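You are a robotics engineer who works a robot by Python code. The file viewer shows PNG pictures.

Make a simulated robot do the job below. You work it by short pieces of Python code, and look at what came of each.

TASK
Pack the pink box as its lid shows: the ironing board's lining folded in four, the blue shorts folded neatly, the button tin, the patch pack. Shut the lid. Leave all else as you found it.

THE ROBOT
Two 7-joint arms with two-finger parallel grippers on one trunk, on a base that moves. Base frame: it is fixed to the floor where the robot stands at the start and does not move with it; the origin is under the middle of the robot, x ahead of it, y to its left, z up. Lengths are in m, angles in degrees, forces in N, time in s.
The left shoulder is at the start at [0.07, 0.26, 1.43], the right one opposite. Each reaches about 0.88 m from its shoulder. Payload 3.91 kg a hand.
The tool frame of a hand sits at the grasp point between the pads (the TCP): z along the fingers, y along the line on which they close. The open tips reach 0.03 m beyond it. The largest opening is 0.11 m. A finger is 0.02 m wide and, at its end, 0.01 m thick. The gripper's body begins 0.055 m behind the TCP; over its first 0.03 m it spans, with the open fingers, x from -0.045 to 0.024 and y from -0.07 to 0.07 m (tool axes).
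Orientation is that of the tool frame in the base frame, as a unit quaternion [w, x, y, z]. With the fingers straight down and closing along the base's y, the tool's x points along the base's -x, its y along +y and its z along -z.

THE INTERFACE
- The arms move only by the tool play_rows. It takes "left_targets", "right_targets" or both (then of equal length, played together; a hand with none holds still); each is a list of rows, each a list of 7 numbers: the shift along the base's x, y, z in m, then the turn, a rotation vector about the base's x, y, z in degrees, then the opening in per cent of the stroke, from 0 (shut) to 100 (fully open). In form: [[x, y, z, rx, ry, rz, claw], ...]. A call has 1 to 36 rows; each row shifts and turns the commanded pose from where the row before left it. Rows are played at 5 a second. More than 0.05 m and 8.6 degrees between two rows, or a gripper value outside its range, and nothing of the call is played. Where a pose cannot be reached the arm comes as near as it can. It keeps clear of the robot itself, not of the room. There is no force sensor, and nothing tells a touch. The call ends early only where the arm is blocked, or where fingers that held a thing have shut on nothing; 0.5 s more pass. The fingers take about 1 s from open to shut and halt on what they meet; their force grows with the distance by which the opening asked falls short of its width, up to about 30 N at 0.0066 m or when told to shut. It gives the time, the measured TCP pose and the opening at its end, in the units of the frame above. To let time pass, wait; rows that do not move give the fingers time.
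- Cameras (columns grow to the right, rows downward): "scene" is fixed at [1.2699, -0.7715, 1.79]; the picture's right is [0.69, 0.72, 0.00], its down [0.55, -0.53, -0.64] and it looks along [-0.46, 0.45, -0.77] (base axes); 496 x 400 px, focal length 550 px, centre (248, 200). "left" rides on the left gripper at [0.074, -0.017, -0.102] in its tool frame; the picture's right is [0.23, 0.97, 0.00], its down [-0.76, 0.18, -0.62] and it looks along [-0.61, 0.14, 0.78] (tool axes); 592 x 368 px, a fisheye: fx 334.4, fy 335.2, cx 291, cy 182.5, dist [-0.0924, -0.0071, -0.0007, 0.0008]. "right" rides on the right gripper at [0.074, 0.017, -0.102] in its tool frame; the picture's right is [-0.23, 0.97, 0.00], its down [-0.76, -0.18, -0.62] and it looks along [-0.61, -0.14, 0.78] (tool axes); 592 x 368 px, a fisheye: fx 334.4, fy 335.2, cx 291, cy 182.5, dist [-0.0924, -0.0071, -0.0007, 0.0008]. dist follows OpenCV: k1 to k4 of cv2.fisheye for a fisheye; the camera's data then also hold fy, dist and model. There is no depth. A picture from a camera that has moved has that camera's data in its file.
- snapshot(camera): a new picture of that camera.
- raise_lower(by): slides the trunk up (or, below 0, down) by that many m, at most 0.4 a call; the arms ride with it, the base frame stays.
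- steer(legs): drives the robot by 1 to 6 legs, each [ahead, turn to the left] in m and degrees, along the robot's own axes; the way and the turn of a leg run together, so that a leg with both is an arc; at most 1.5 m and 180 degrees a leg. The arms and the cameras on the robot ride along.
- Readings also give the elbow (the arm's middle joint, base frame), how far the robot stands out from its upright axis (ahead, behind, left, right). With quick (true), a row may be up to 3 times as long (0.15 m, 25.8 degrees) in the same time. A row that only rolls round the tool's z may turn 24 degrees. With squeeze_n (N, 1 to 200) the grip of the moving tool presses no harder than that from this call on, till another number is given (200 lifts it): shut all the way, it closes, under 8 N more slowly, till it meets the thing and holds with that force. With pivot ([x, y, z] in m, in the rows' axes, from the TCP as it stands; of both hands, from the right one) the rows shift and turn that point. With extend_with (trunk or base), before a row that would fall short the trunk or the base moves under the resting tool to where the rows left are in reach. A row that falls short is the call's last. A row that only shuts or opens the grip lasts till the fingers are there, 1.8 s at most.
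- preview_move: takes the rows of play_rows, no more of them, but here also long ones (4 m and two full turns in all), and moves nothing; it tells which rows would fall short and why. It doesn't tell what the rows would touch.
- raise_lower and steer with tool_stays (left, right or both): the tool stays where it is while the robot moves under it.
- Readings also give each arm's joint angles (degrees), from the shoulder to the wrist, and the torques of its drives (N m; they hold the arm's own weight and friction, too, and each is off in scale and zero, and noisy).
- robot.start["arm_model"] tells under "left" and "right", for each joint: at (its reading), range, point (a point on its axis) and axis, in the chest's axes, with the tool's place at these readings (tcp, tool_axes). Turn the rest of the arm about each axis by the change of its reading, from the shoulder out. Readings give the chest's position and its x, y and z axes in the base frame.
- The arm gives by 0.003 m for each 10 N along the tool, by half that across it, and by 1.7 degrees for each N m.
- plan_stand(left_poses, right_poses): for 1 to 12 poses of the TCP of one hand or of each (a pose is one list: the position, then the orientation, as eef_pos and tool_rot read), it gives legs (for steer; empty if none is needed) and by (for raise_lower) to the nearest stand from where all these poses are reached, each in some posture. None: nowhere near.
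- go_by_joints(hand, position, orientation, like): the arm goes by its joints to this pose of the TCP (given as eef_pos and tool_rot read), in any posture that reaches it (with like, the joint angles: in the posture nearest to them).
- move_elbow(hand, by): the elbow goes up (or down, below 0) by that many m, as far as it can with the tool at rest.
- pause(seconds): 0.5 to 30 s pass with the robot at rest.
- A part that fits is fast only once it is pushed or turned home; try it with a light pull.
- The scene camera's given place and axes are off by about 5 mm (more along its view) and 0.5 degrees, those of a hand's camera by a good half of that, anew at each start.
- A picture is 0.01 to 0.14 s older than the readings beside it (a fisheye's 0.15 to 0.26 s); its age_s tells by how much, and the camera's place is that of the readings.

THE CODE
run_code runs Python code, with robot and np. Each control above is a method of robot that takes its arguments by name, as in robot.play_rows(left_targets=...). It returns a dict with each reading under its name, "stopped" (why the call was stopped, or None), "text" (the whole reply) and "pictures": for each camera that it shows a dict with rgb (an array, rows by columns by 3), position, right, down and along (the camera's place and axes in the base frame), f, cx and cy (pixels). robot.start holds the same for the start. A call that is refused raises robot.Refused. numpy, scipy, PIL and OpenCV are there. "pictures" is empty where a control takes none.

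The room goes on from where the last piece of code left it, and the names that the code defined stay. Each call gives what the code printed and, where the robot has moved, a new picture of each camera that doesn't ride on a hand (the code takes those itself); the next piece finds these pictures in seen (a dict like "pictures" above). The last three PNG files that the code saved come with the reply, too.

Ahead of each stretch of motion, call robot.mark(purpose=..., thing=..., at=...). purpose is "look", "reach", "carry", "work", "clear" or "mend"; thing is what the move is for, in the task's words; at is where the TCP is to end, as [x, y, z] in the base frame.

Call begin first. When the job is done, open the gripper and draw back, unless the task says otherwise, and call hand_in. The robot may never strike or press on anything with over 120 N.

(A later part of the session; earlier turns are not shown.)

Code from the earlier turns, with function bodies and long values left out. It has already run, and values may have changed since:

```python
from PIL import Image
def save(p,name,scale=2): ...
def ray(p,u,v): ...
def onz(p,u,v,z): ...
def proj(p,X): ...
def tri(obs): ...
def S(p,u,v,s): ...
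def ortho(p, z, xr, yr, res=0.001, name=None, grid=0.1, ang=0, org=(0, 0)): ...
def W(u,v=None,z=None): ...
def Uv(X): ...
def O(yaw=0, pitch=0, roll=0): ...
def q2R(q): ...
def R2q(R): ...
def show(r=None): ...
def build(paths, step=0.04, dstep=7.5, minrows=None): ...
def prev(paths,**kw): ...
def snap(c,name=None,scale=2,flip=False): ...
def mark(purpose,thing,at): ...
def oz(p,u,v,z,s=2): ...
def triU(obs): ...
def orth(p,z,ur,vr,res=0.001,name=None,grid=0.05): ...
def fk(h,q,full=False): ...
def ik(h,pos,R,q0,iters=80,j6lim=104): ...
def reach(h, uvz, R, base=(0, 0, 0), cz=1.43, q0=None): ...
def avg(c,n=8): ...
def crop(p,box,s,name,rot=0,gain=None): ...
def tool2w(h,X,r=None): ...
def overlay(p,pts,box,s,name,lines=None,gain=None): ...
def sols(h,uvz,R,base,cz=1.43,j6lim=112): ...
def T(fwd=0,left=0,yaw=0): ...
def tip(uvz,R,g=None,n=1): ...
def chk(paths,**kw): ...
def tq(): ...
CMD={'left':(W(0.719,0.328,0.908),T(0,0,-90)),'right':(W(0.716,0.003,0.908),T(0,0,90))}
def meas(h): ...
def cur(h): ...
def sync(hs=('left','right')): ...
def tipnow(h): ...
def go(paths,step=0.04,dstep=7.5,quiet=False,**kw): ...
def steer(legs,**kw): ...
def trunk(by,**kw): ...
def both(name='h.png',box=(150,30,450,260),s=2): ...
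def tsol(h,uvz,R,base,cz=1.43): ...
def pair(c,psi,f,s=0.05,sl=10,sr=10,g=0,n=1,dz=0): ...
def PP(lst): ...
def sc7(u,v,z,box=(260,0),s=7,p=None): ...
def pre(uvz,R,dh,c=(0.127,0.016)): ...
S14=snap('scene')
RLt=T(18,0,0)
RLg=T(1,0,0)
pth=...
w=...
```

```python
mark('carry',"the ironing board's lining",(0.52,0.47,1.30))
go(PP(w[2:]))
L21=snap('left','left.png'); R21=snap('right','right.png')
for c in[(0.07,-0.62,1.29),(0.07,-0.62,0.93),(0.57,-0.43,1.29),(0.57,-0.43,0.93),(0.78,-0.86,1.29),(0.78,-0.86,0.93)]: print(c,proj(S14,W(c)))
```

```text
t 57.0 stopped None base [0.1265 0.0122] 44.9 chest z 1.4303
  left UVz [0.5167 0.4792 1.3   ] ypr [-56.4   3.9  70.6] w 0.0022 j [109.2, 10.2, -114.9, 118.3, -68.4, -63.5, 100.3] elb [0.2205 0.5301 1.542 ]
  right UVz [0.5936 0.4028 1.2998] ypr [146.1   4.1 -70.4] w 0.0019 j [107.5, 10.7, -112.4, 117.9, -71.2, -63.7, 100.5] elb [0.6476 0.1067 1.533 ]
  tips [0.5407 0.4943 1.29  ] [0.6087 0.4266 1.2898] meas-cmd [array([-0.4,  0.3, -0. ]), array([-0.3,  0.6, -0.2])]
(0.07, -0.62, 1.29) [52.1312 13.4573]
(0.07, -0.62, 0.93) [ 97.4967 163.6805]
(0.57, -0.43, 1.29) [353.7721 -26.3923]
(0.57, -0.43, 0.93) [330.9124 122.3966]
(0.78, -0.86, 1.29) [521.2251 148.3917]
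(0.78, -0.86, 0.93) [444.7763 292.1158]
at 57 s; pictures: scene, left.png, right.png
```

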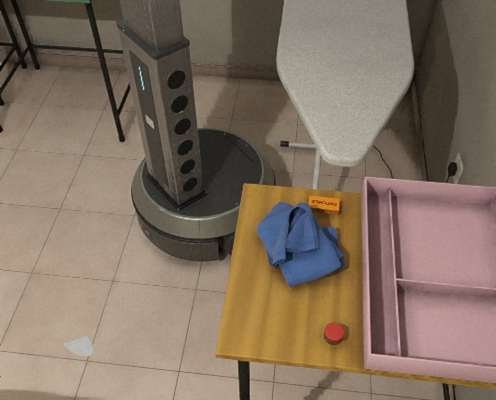

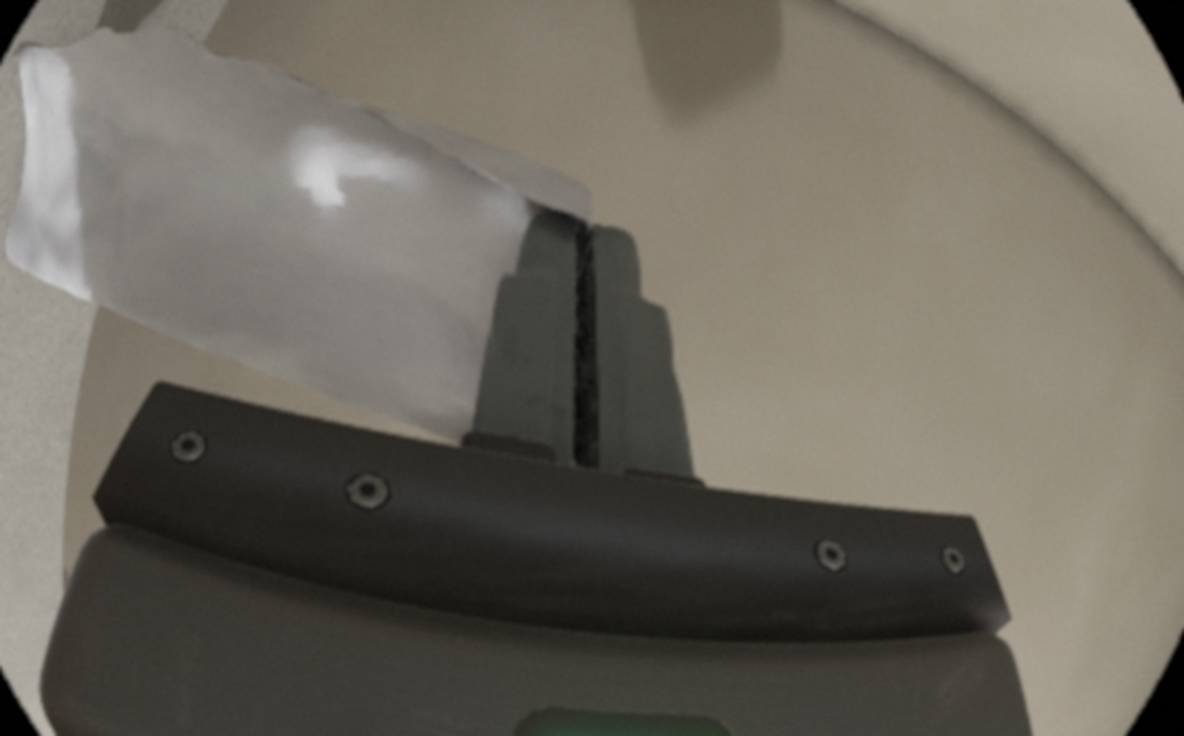

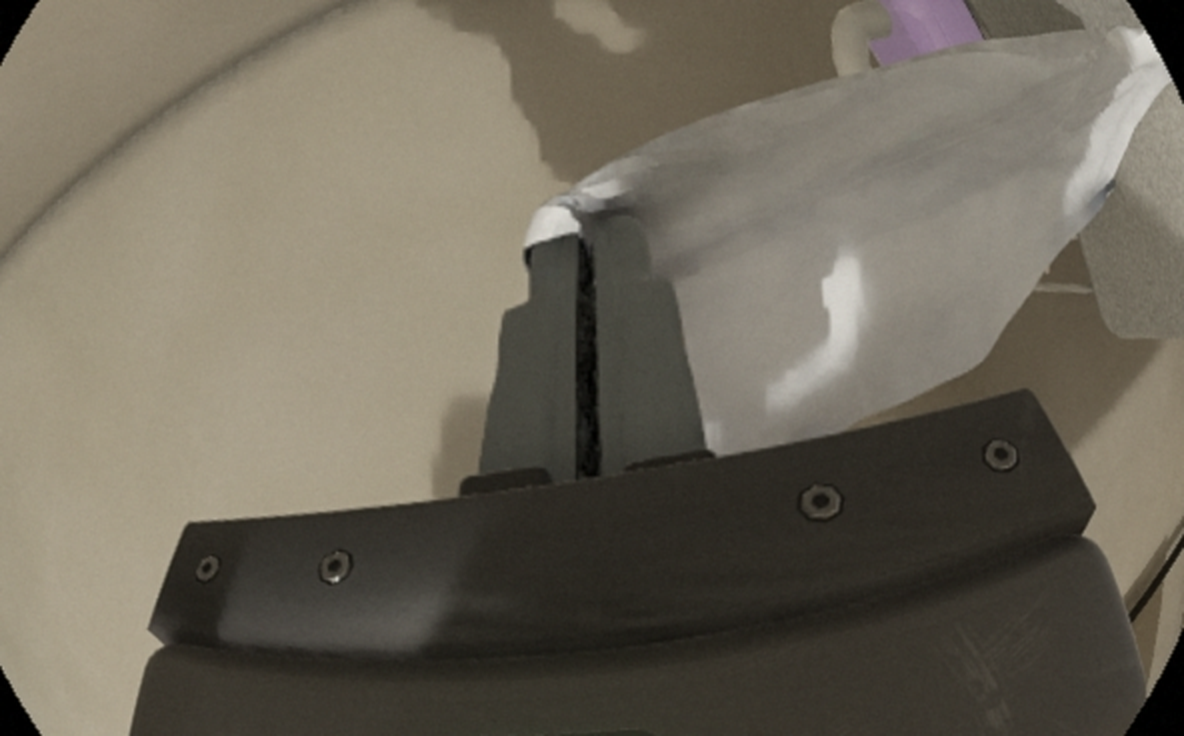

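```python
mark('carry',"the ironing board's lining",(0.1,-0.6,1.30))
steer([[0,-140]])
S22=avg('scene',4); crop(S22,(0,0,180,200),6,'a.png',gain=(20,220))
L22=snap('left','left.png'); R22=snap('right','right.png')
```

```text
t 63.8 stopped None base [0.1271 0.0123] -94.7 chest z 1.4303
  left UVz [ 0.1309 -0.592   1.3003] ypr [163.6   4.   70.5] w 0.0022 j [109.4, 10.2, -115.2, 118.3, -68.1, -63.5, 100.3] elb [ 0.3889 -0.4398  1.543 ]
  right UVz [ 0.0227 -0.5827  1.3002] ypr [  6.1   4.  -70.4] w 0.0019 j [107.5, 10.7, -112.3, 118.0, -71.5, -63.7, 100.6] elb [-0.2109 -0.3914  1.532 ]
at 65 s; pictures: scene, a.png, left.png, right.png
```

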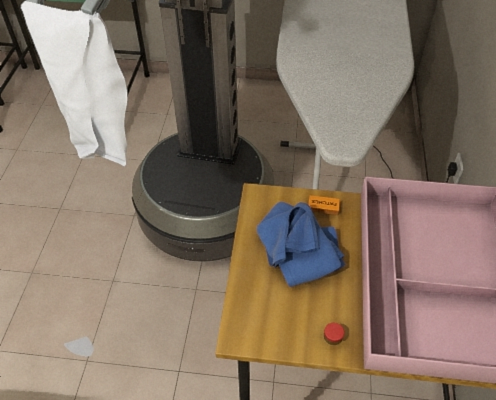

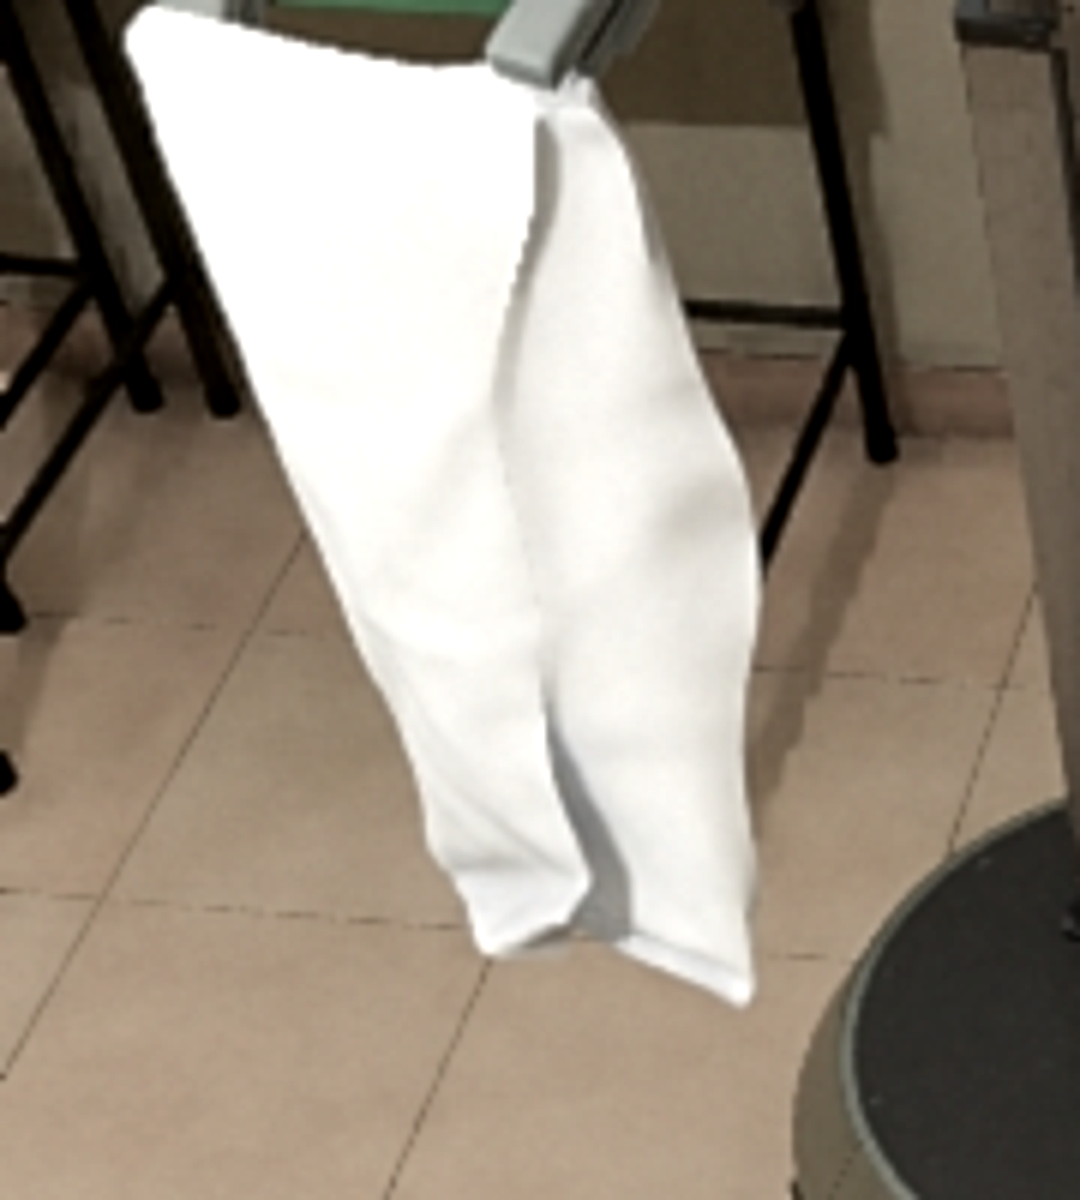

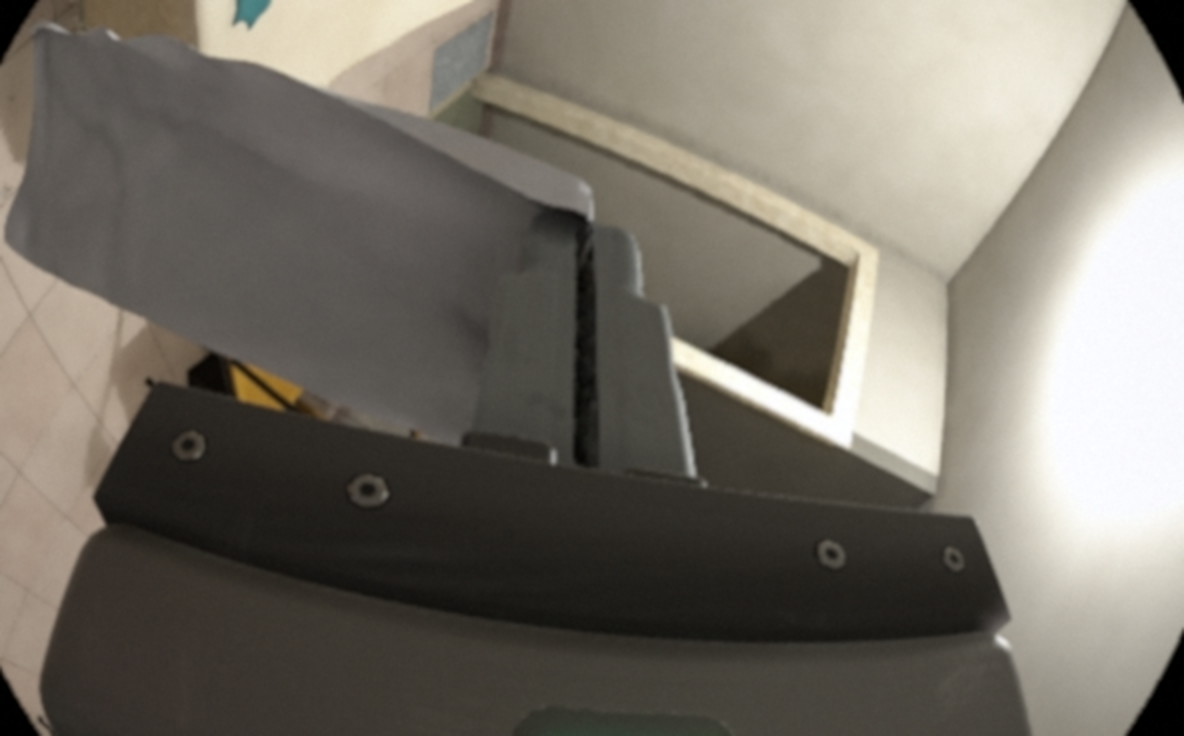

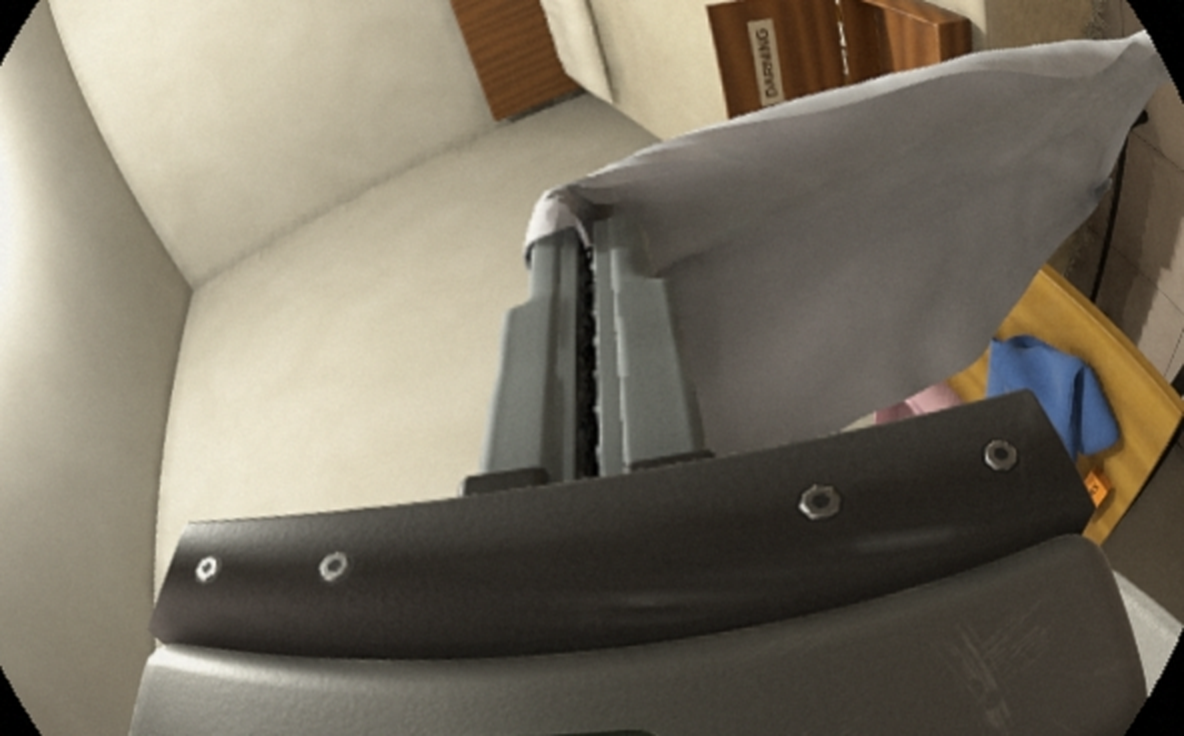

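```python
print('inner free corner',triU([S(L22,38,28,2),S(R22,1110,192,2),S(S22,745,1003,6)]))
print('fold corner',triU([S(L22,8,240,2),S(S22,485,952,6)]))
print('tips',tipnow('left'),tipnow('right'))
S22=avg('scene',12); crop(S22,(15,0,140,175),7,'a.png',gain=(170,255))
```

```text
inner free corner (array([ 0.1341, -0.6352,  0.9494]), [0.006, 0.0054, 0.004])
fold corner (array([ 0.0013, -0.5802,  0.9069]), [0.0129, 0.0129])
tips [ 0.1222 -0.6189  1.2903] [ 0.0264 -0.6107  1.2902]
at 66 s; pictures: a.png
```

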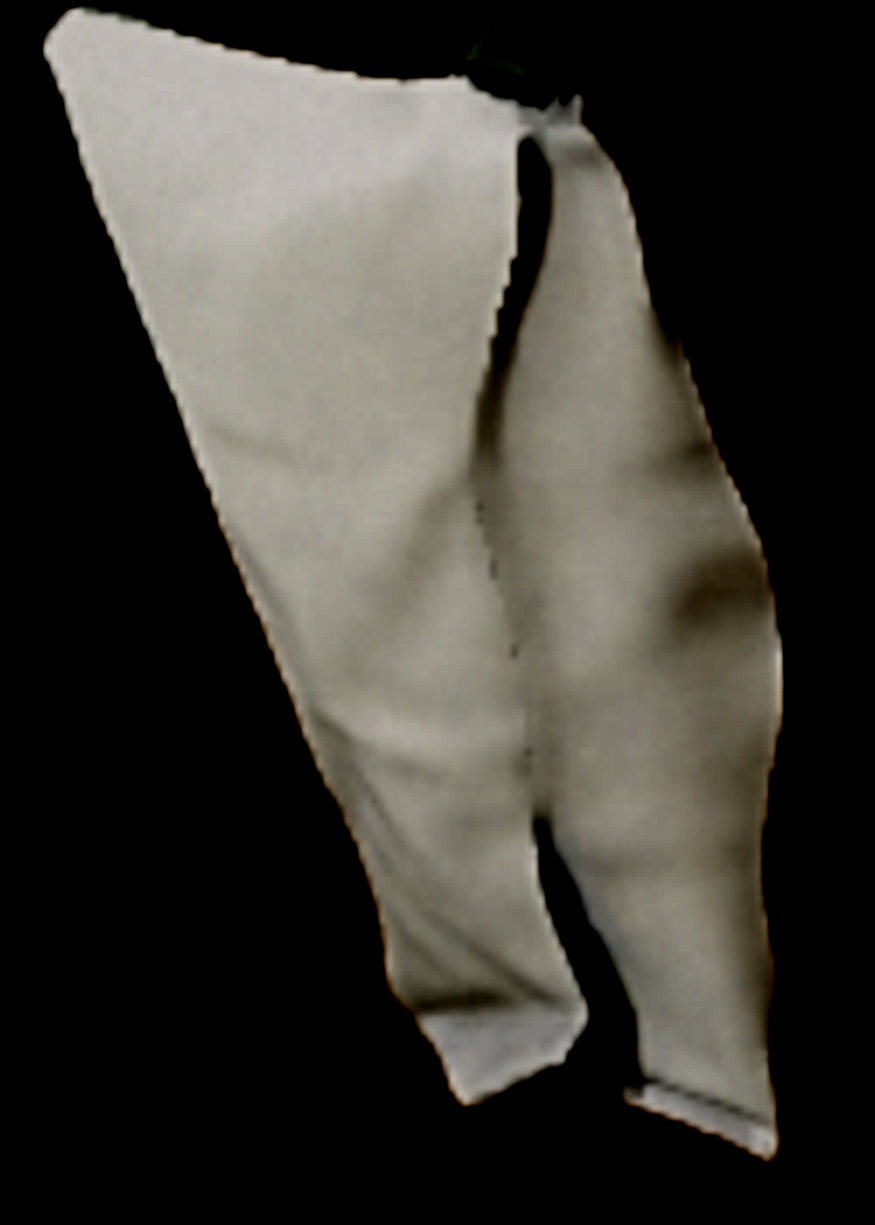

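```python
mark('mend',"the ironing board's lining",(0.73,0.07,1.30))
steer([[0,100]])
L23=snap('left','left.png'); R23=snap('right','right.png'); S23=snap('scene')
print(tipnow('left'),tipnow('right'))
for f_end in (25,35,15):
    w=[pair((0.765,0.05,1.235),0,60,0.049,12,12),pair((0.68,0.05,1.155),0,50,0.049,12,12),pair((0.55,0.05,1.02),0,35,0.049,12,12),pair((0.43,0.05,0.90),0,f_end,0.049,12,12)]
    chk(PP(w))
```

```text
t 71.0 stopped None base [0.1321 0.0111] 5.0 chest z 1.4303
  left UVz [0.7249 0.1213 1.3006] ypr [-96.6   4.   70.7] w 0.0022 j [109.3, 10.4, -115.0, 118.3, -67.7, -63.5, 99.6] elb [0.5307 0.3513 1.543 ]
  right UVz [0.7343 0.0134 1.3004] ypr [106.2   4.1 -70.5] w 0.0019 j [107.4, 10.7, -112.1, 117.9, -71.6, -63.7, 100.6] elb [ 0.586  -0.2486  1.532 ]
[0.7529 0.1173 1.2907] [0.7612 0.022  1.2904]
15 rows: every row is in reach
15 rows: left hand would fall short: row 13, 14, 15 (row 13: the arm would meet the other arm; short by 0.034 m and 0.0 degrees; another posture of the arm reaches the last pose; with extend_with the robot looks for a place from which the rows are in reach)
right hand would fall short: row 12, 13, 14, 15 (row 12: joint 2, 3, 5 at its end (1 is at the shoulder); short by 0.009 m and 0.0 degrees; another posture of the arm reaches the last pose; with extend_with the robot looks for a place from which the rows are in reach)
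15 rows: every row is in reach
at 72 s; pictures: scene, left.png, right.png
```

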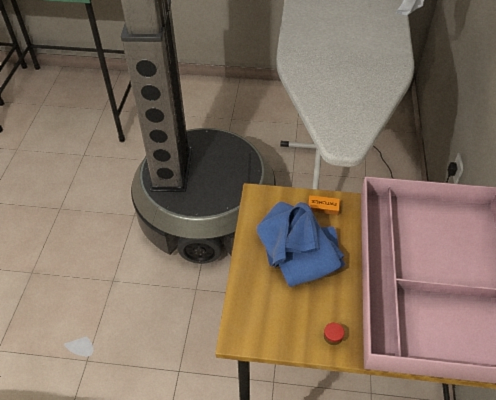

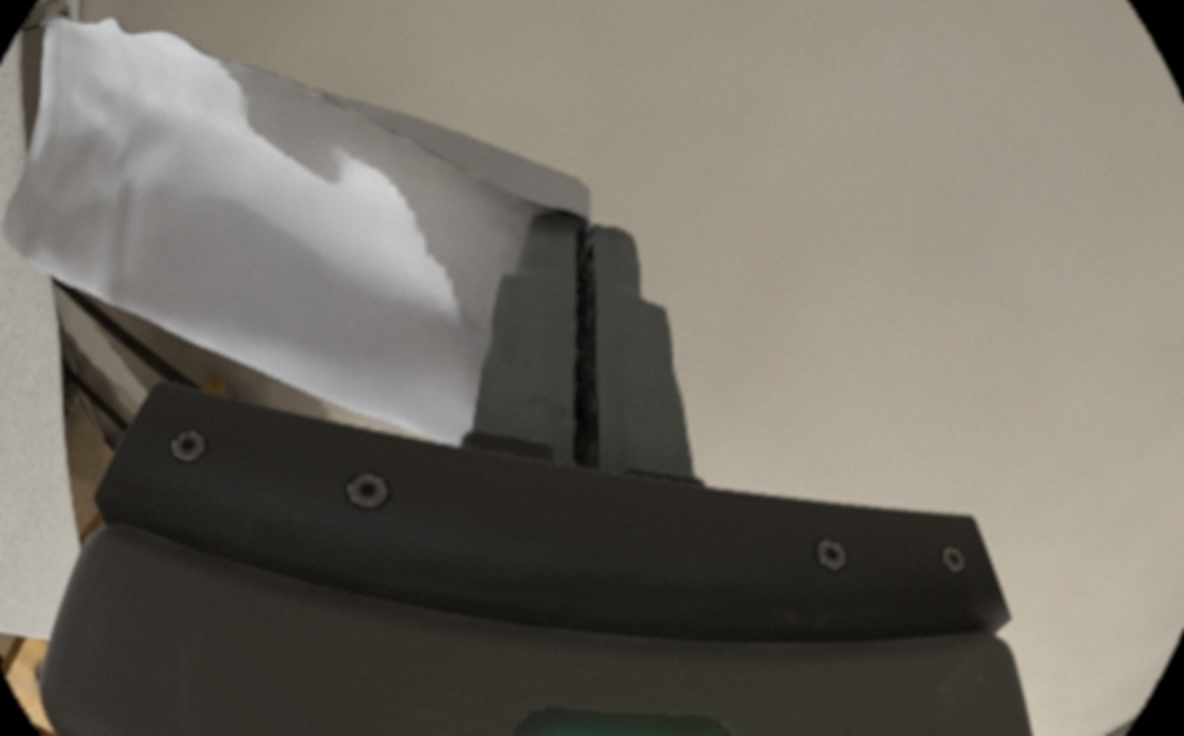

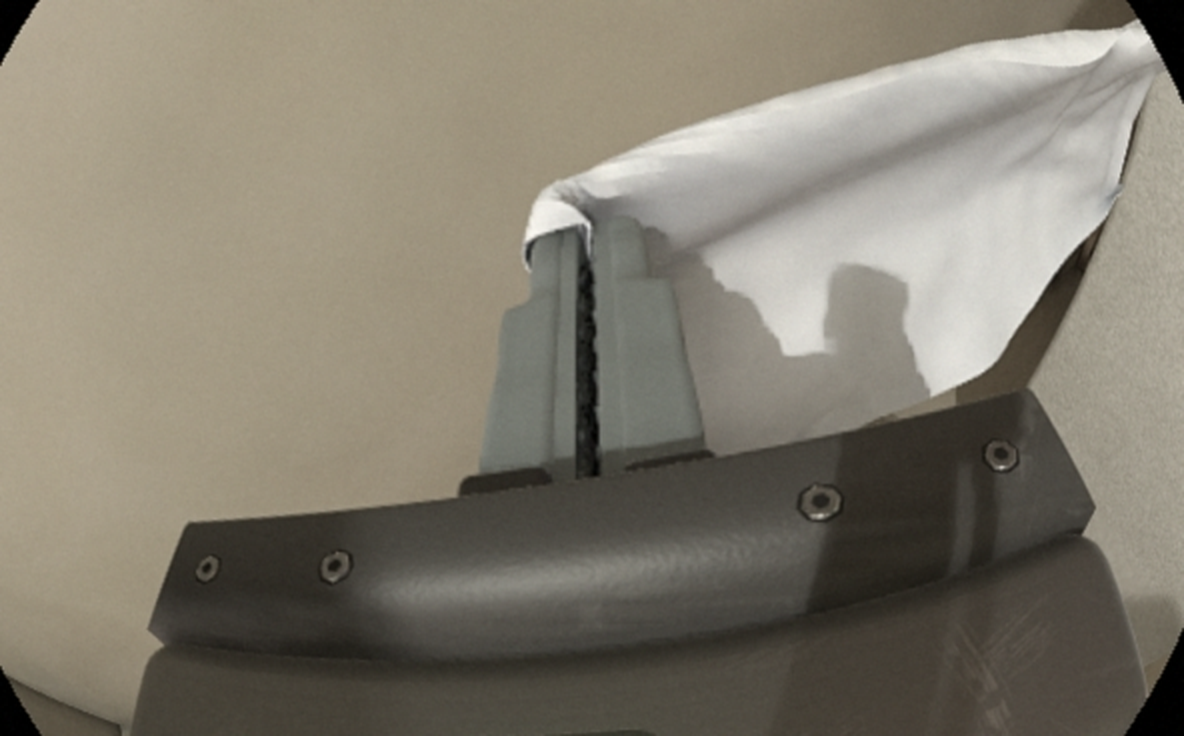

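```python
w=[pair((0.735,0.055,1.25),0,62,0.049,12,12,n=3),pair((0.735,0.05,1.22),0,58,0.049,12,12,n=2),pair((0.665,0.05,1.15),0,48,0.049,12,12,n=3),pair((0.545,0.05,1.025),0,33,0.049,12,12,n=5),pair((0.425,0.05,0.897),0,20,0.049,12,12,n=6)]
if chk(PP(w)):
    mark('mend',"the ironing board's lining",(0.415,0.10,0.925))
    go(PP(w))
    L24=snap('left','left.png'); R24=snap('right','right.png'); S24=avg('scene',4); crop(S24,(260,0,430,90),7,'a.png',gain=(60,220))
```

```text
19 rows: every row is in reach
t 78.5 stopped None base [0.1321 0.0111] 5.0 chest z 1.4304
  left UVz [0.4152 0.104  0.9253] ypr [-94.2  11.3  20.8] w 0.0022 j [62.6, 10.0, -125.8, 119.7, -51.3, -64.7, 89.3] elb [0.4969 0.3481 1.241 ]
  right UVz [ 0.415  -0.0062  0.9263] ypr [ 94.   11.4 -20.5] w 0.0019 j [66.4, -6.8, -133.8, 117.5, -69.4, -62.1, 131.9] elb [ 0.5462 -0.143   1.261 ]
  tips [0.4254 0.0978 0.8978] [0.4251 0.0001 0.8987] meas-cmd [array([ 0.2, -1.2,  0.7]), array([ 0.1, -0.9,  1.7])]
at 79 s; pictures: scene, left.png, right.png, a.png
```

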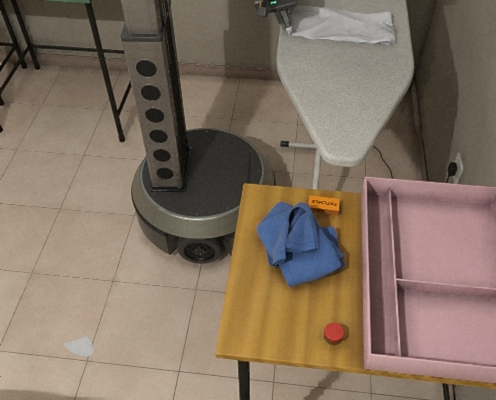

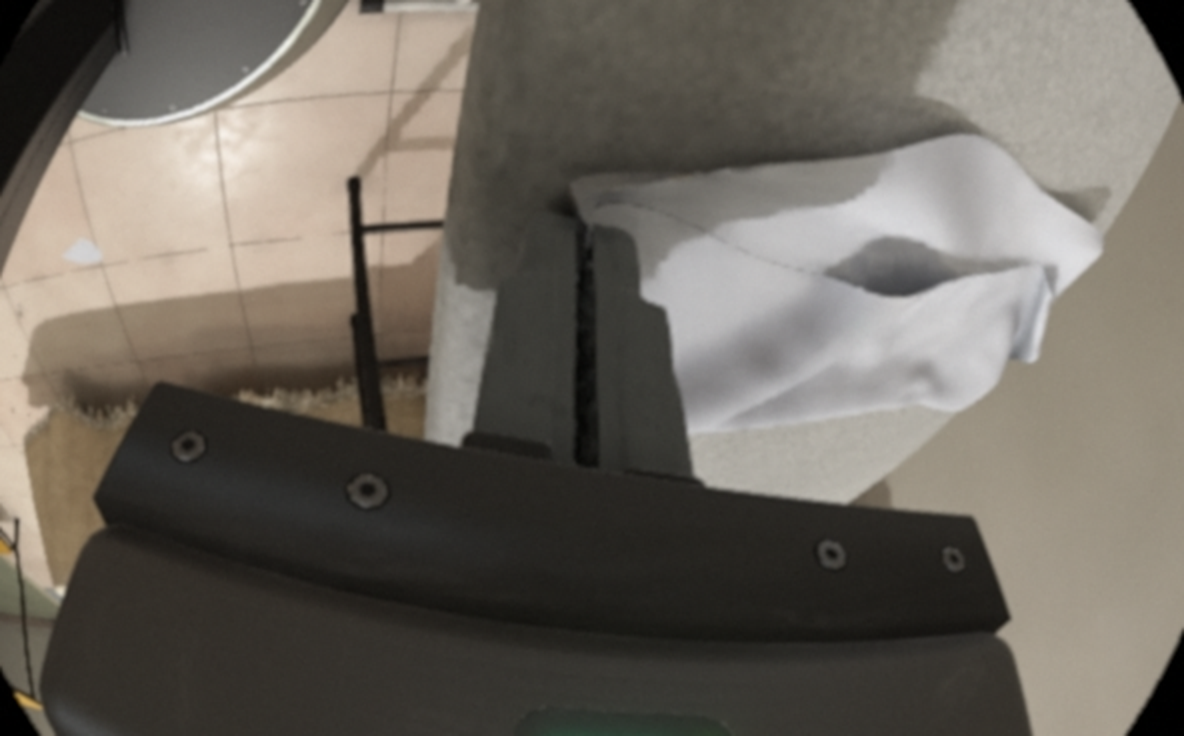

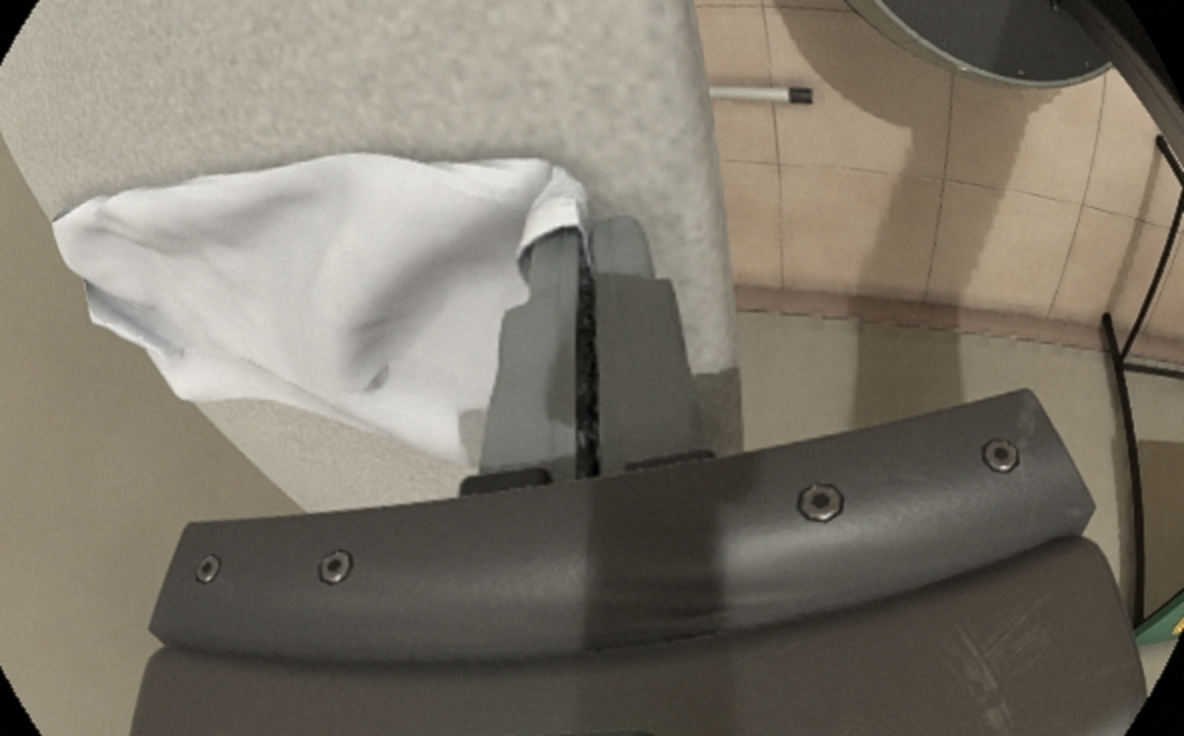

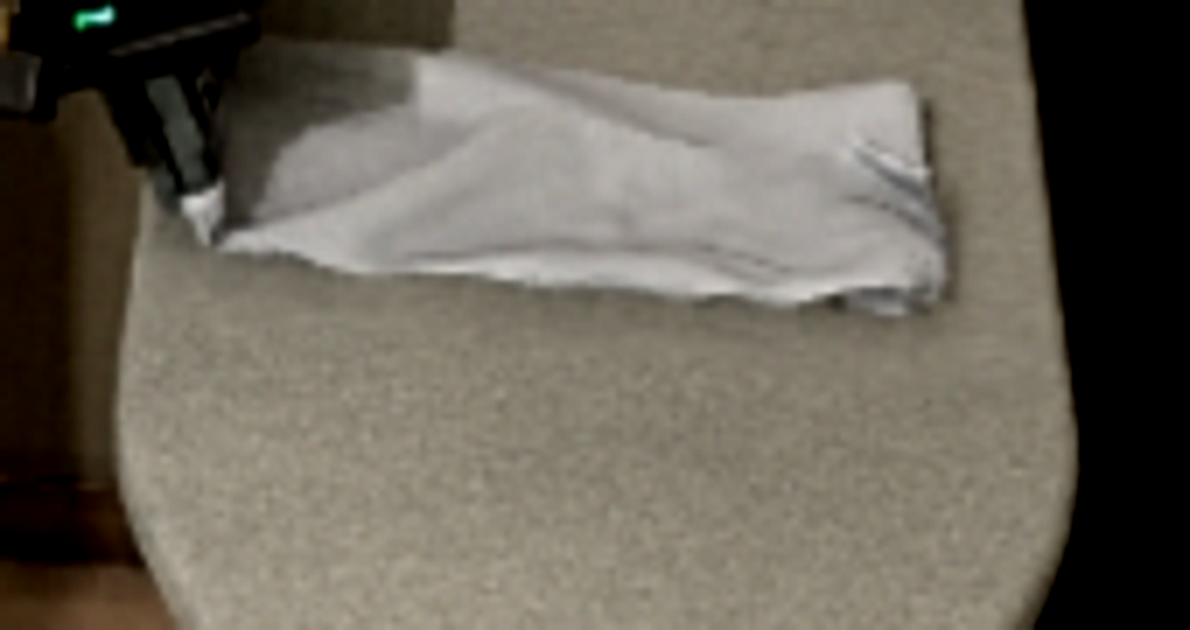

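```python
L24=avg('left',4); R24=avg('right',4)
ims=[orth(p,0.884,(0.38,0.82),(-0.08,0.17),0.0005) for p in (L24,R24)]
Sx=dict(S24); Sx['position']=S24['position']-W(0.018,0.005,0)
ims.append(orth(Sx,0.884,(0.38,0.82),(-0.08,0.17),0.0005))
im=np.hstack(ims).astype(float); Image.fromarray(np.clip((im-70)/150*255,0,255).astype(np.uint8)).save('a.png')
crop(L24,(280,55,565,225),5,'b.png',gain=(90,220))
```

```text
at 79 s; pictures: a.png, b.png
```

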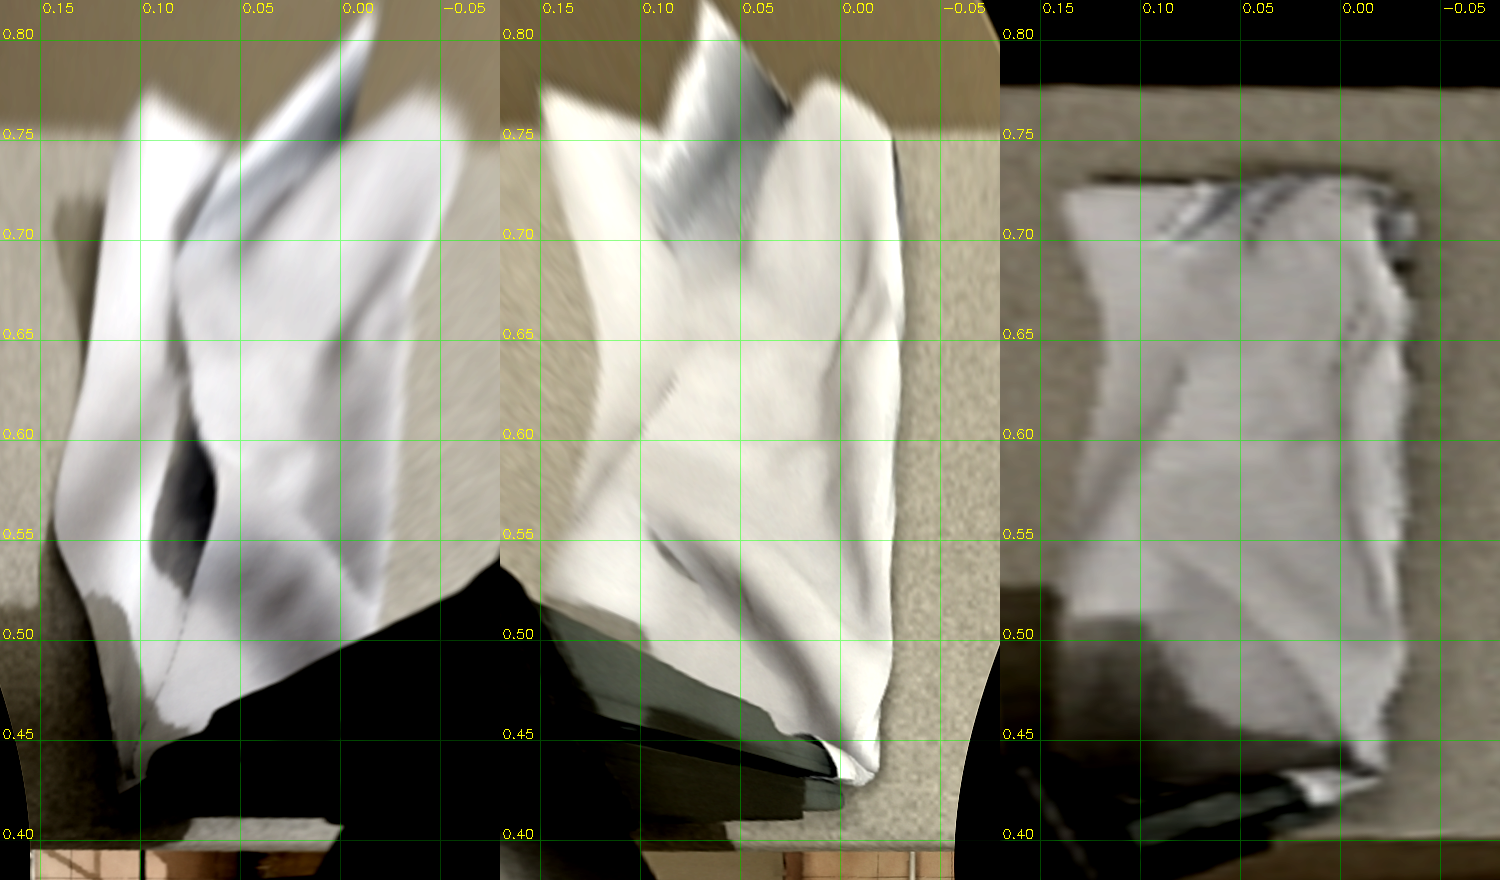

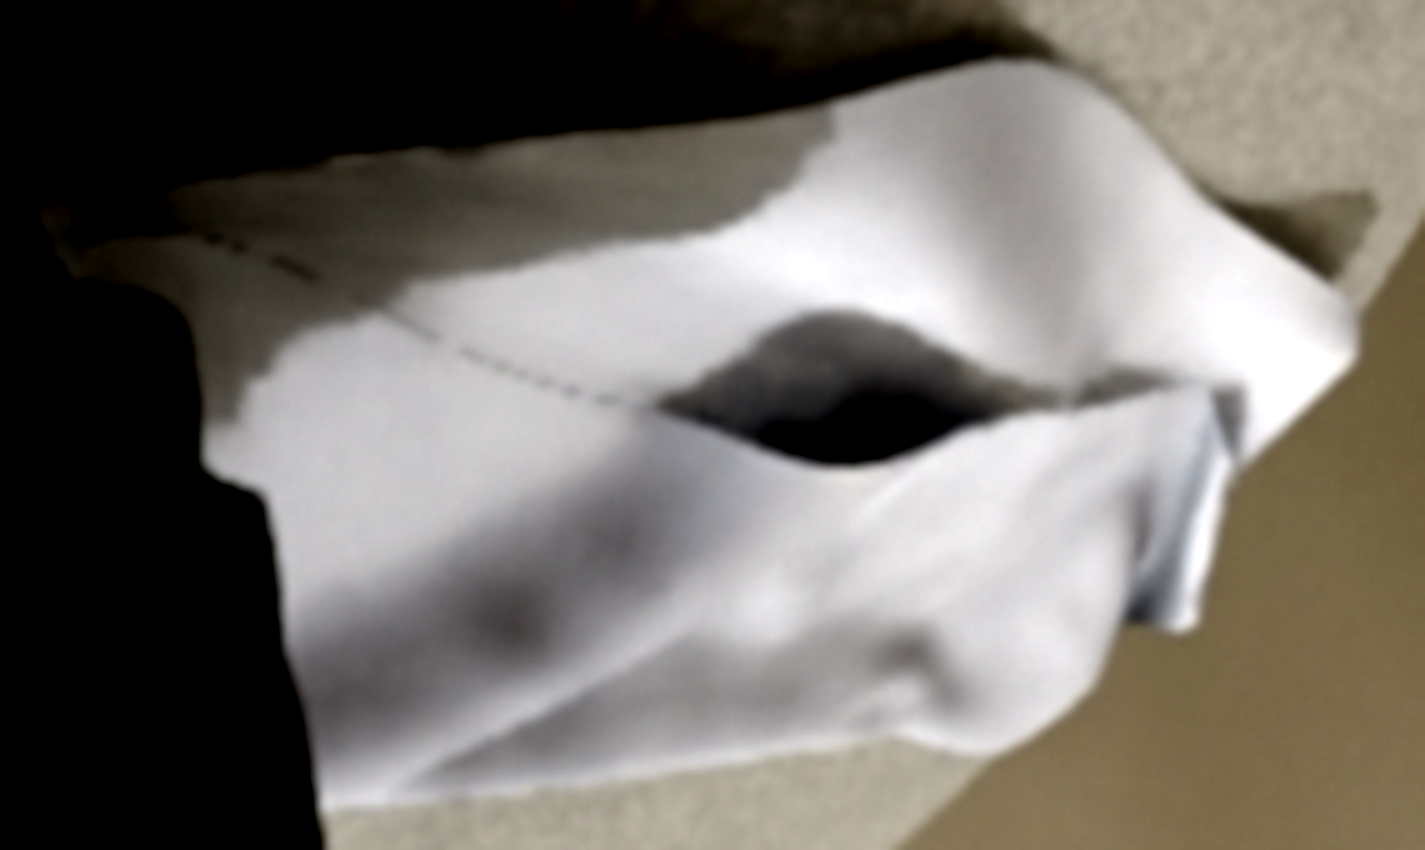

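```python
print('ridge peak',triU([S(L24,1037,360,2),S(R24,86,282,2)]),triU([S(L24,1030,358,2),S(R24,92,320,2)]))
print('ridge start',triU([S(L24,1043,266,2),S(R24,183,352,2)]))
print('lower corner',triU([S(L24,1102,248,2),S(R24,183,399,2)]))
RR=CMD['right'][1]
pth={'right':[(None,None,25,1),tip((0.412,-0.012,0.94),RR,30,2),tip((0.55,-0.02,0.985),T(12,10,90),36),tip((0.70,0.065,0.955),T(5,0,90),36)]}
if chk(pth):
    mark('mend',"the ironing board's lining",(0.70,0.065,0.985))
    go(pth)
    R25=avg('right',3); save(R25,'right.png'); S25=avg('scene',4); crop(S25,(260,0,430,90),7,'a.png',gain=(60,220))
```

```text
ridge peak (array([0.7413, 0.0186, 0.8972]), [0.0057, 0.0057]) (array([0.7151, 0.0288, 0.908 ]), [0.0023, 0.0023])
ridge start (array([0.6893, 0.0824, 0.8857]), [0.0012, 0.0012])
lower corner (array([0.7124, 0.1141, 0.9   ]), [0.0003, 0.0003])
12 rows: every row is in reach
t 82.2 stopped None base [0.1321 0.0111] 5.0 chest z 1.4286
  left UVz [0.4155 0.104  0.9257] ypr [-94.   11.2  20.2] w 0.0019 j [63.0, 10.0, -125.4, 120.0, -52.5, -64.0, 90.4] elb [0.4976 0.3489 1.241 ]
  right UVz [0.6976 0.0637 0.9865] ypr [89.7  0.  -4.8] w 0.04 j [82.1, -9.8, -121.7, 56.8, -58.9, 4.5, 76.7] elb [ 0.5736 -0.1177  1.362 ]
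  tips [0.4254 0.0979 0.8981] [0.7001 0.0637 0.9566] meas-cmd [array([ 0.5, -1.2,  1.1]), array([ 0.2, -1.3,  1.6])]
at 82 s; pictures: scene, right.png, a.png
```

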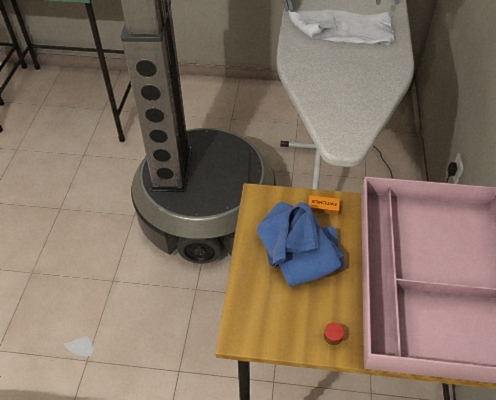

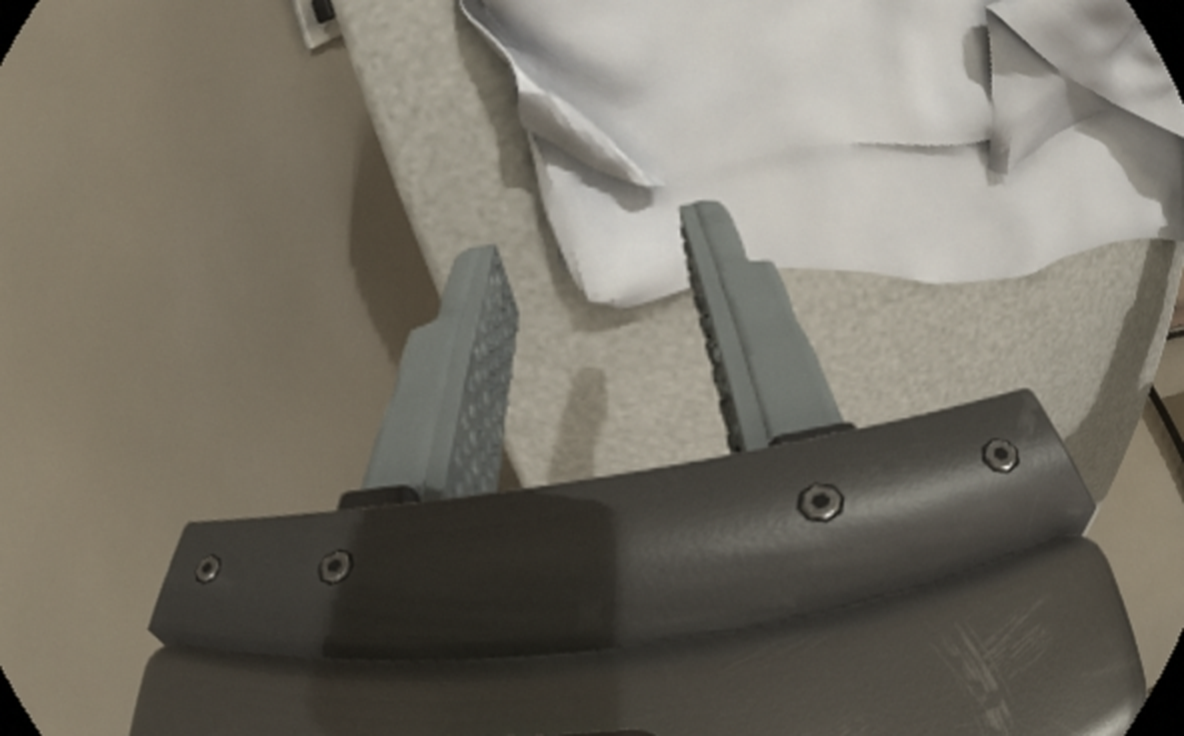

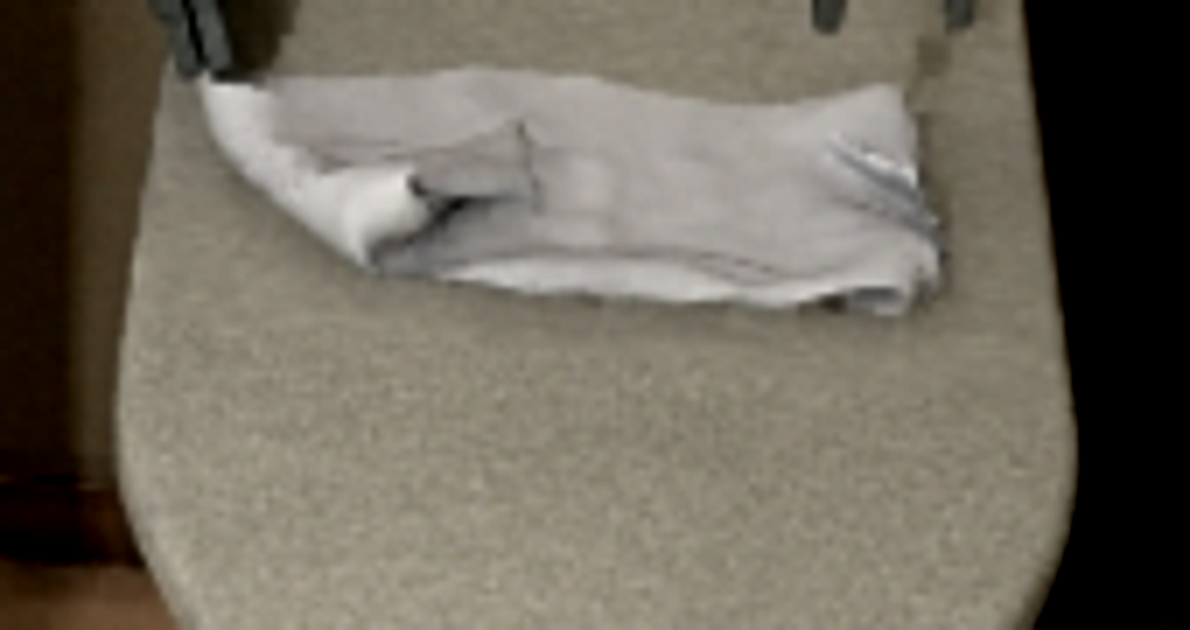

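```python
R25=avg('right',6)
crop(R25,(215,0,375,165),7,'a.png',gain=(110,225))
crop(R25,(440,0,592,140),7,'b.png',gain=(90,225))
print('ridge start',triU([S(L24,1043,266,2),S(R24,183,352,2),S(R25,658,188,2)]))
print('peak',triU([S(L24,1030,358,2),S(R24,92,320,2),S(R25,530,92,2)]))
print('lower corner',triU([S(L24,1102,248,2),S(R24,183,399,2),S(R25,610,306,2)]))
```

```text
ridge start (array([0.6864, 0.0811, 0.8861]), [0.0022, 0.0018, 0.0023])
peak (array([0.713 , 0.0301, 0.9087]), [0.0024, 0.003, 0.0022])
lower corner (array([0.7091, 0.1134, 0.9006]), [0.0014, 0.0013, 0.0012])
at 82 s; pictures: a.png, b.png
```

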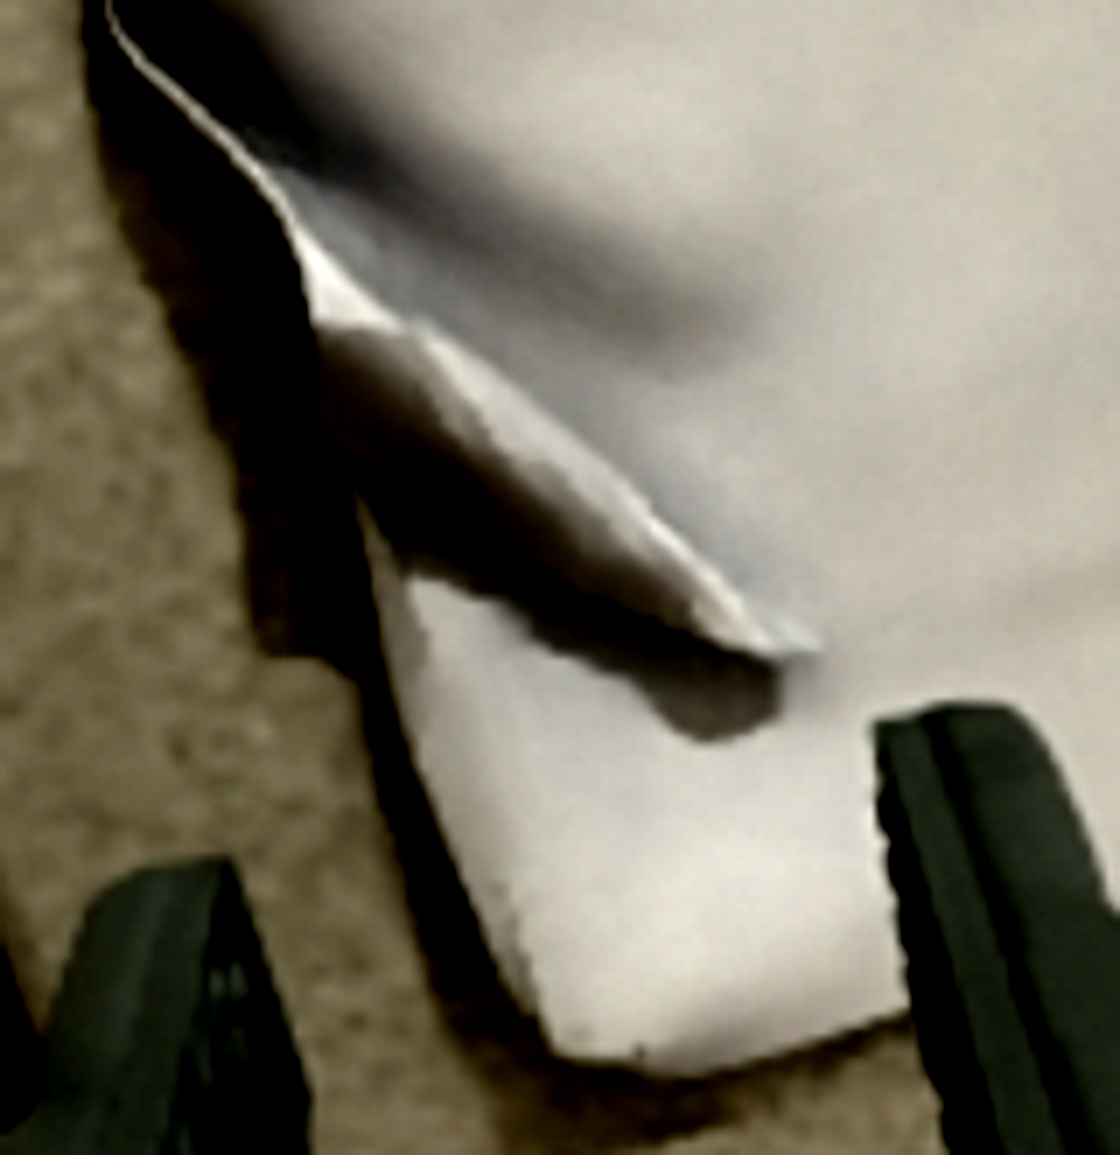

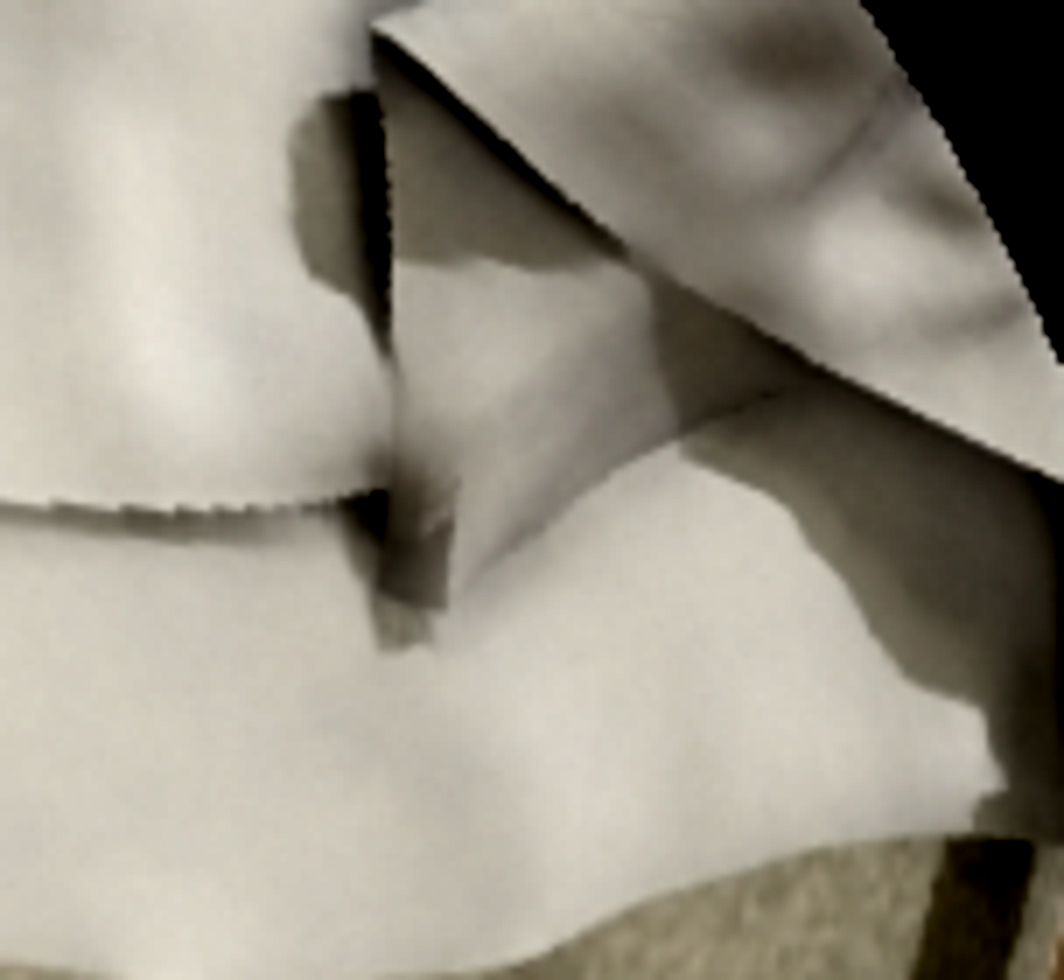

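```python
L25=avg('left',6); save(L25,'left.png')
crop(L25,(280,40,565,230),5,'b.png',gain=(60,220))
S25=avg('scene',8); crop(S25,(285,5,355,45),16,'a.png',gain=(90,220))
```

```text
at 82 s; pictures: left.png, b.png, a.png
```

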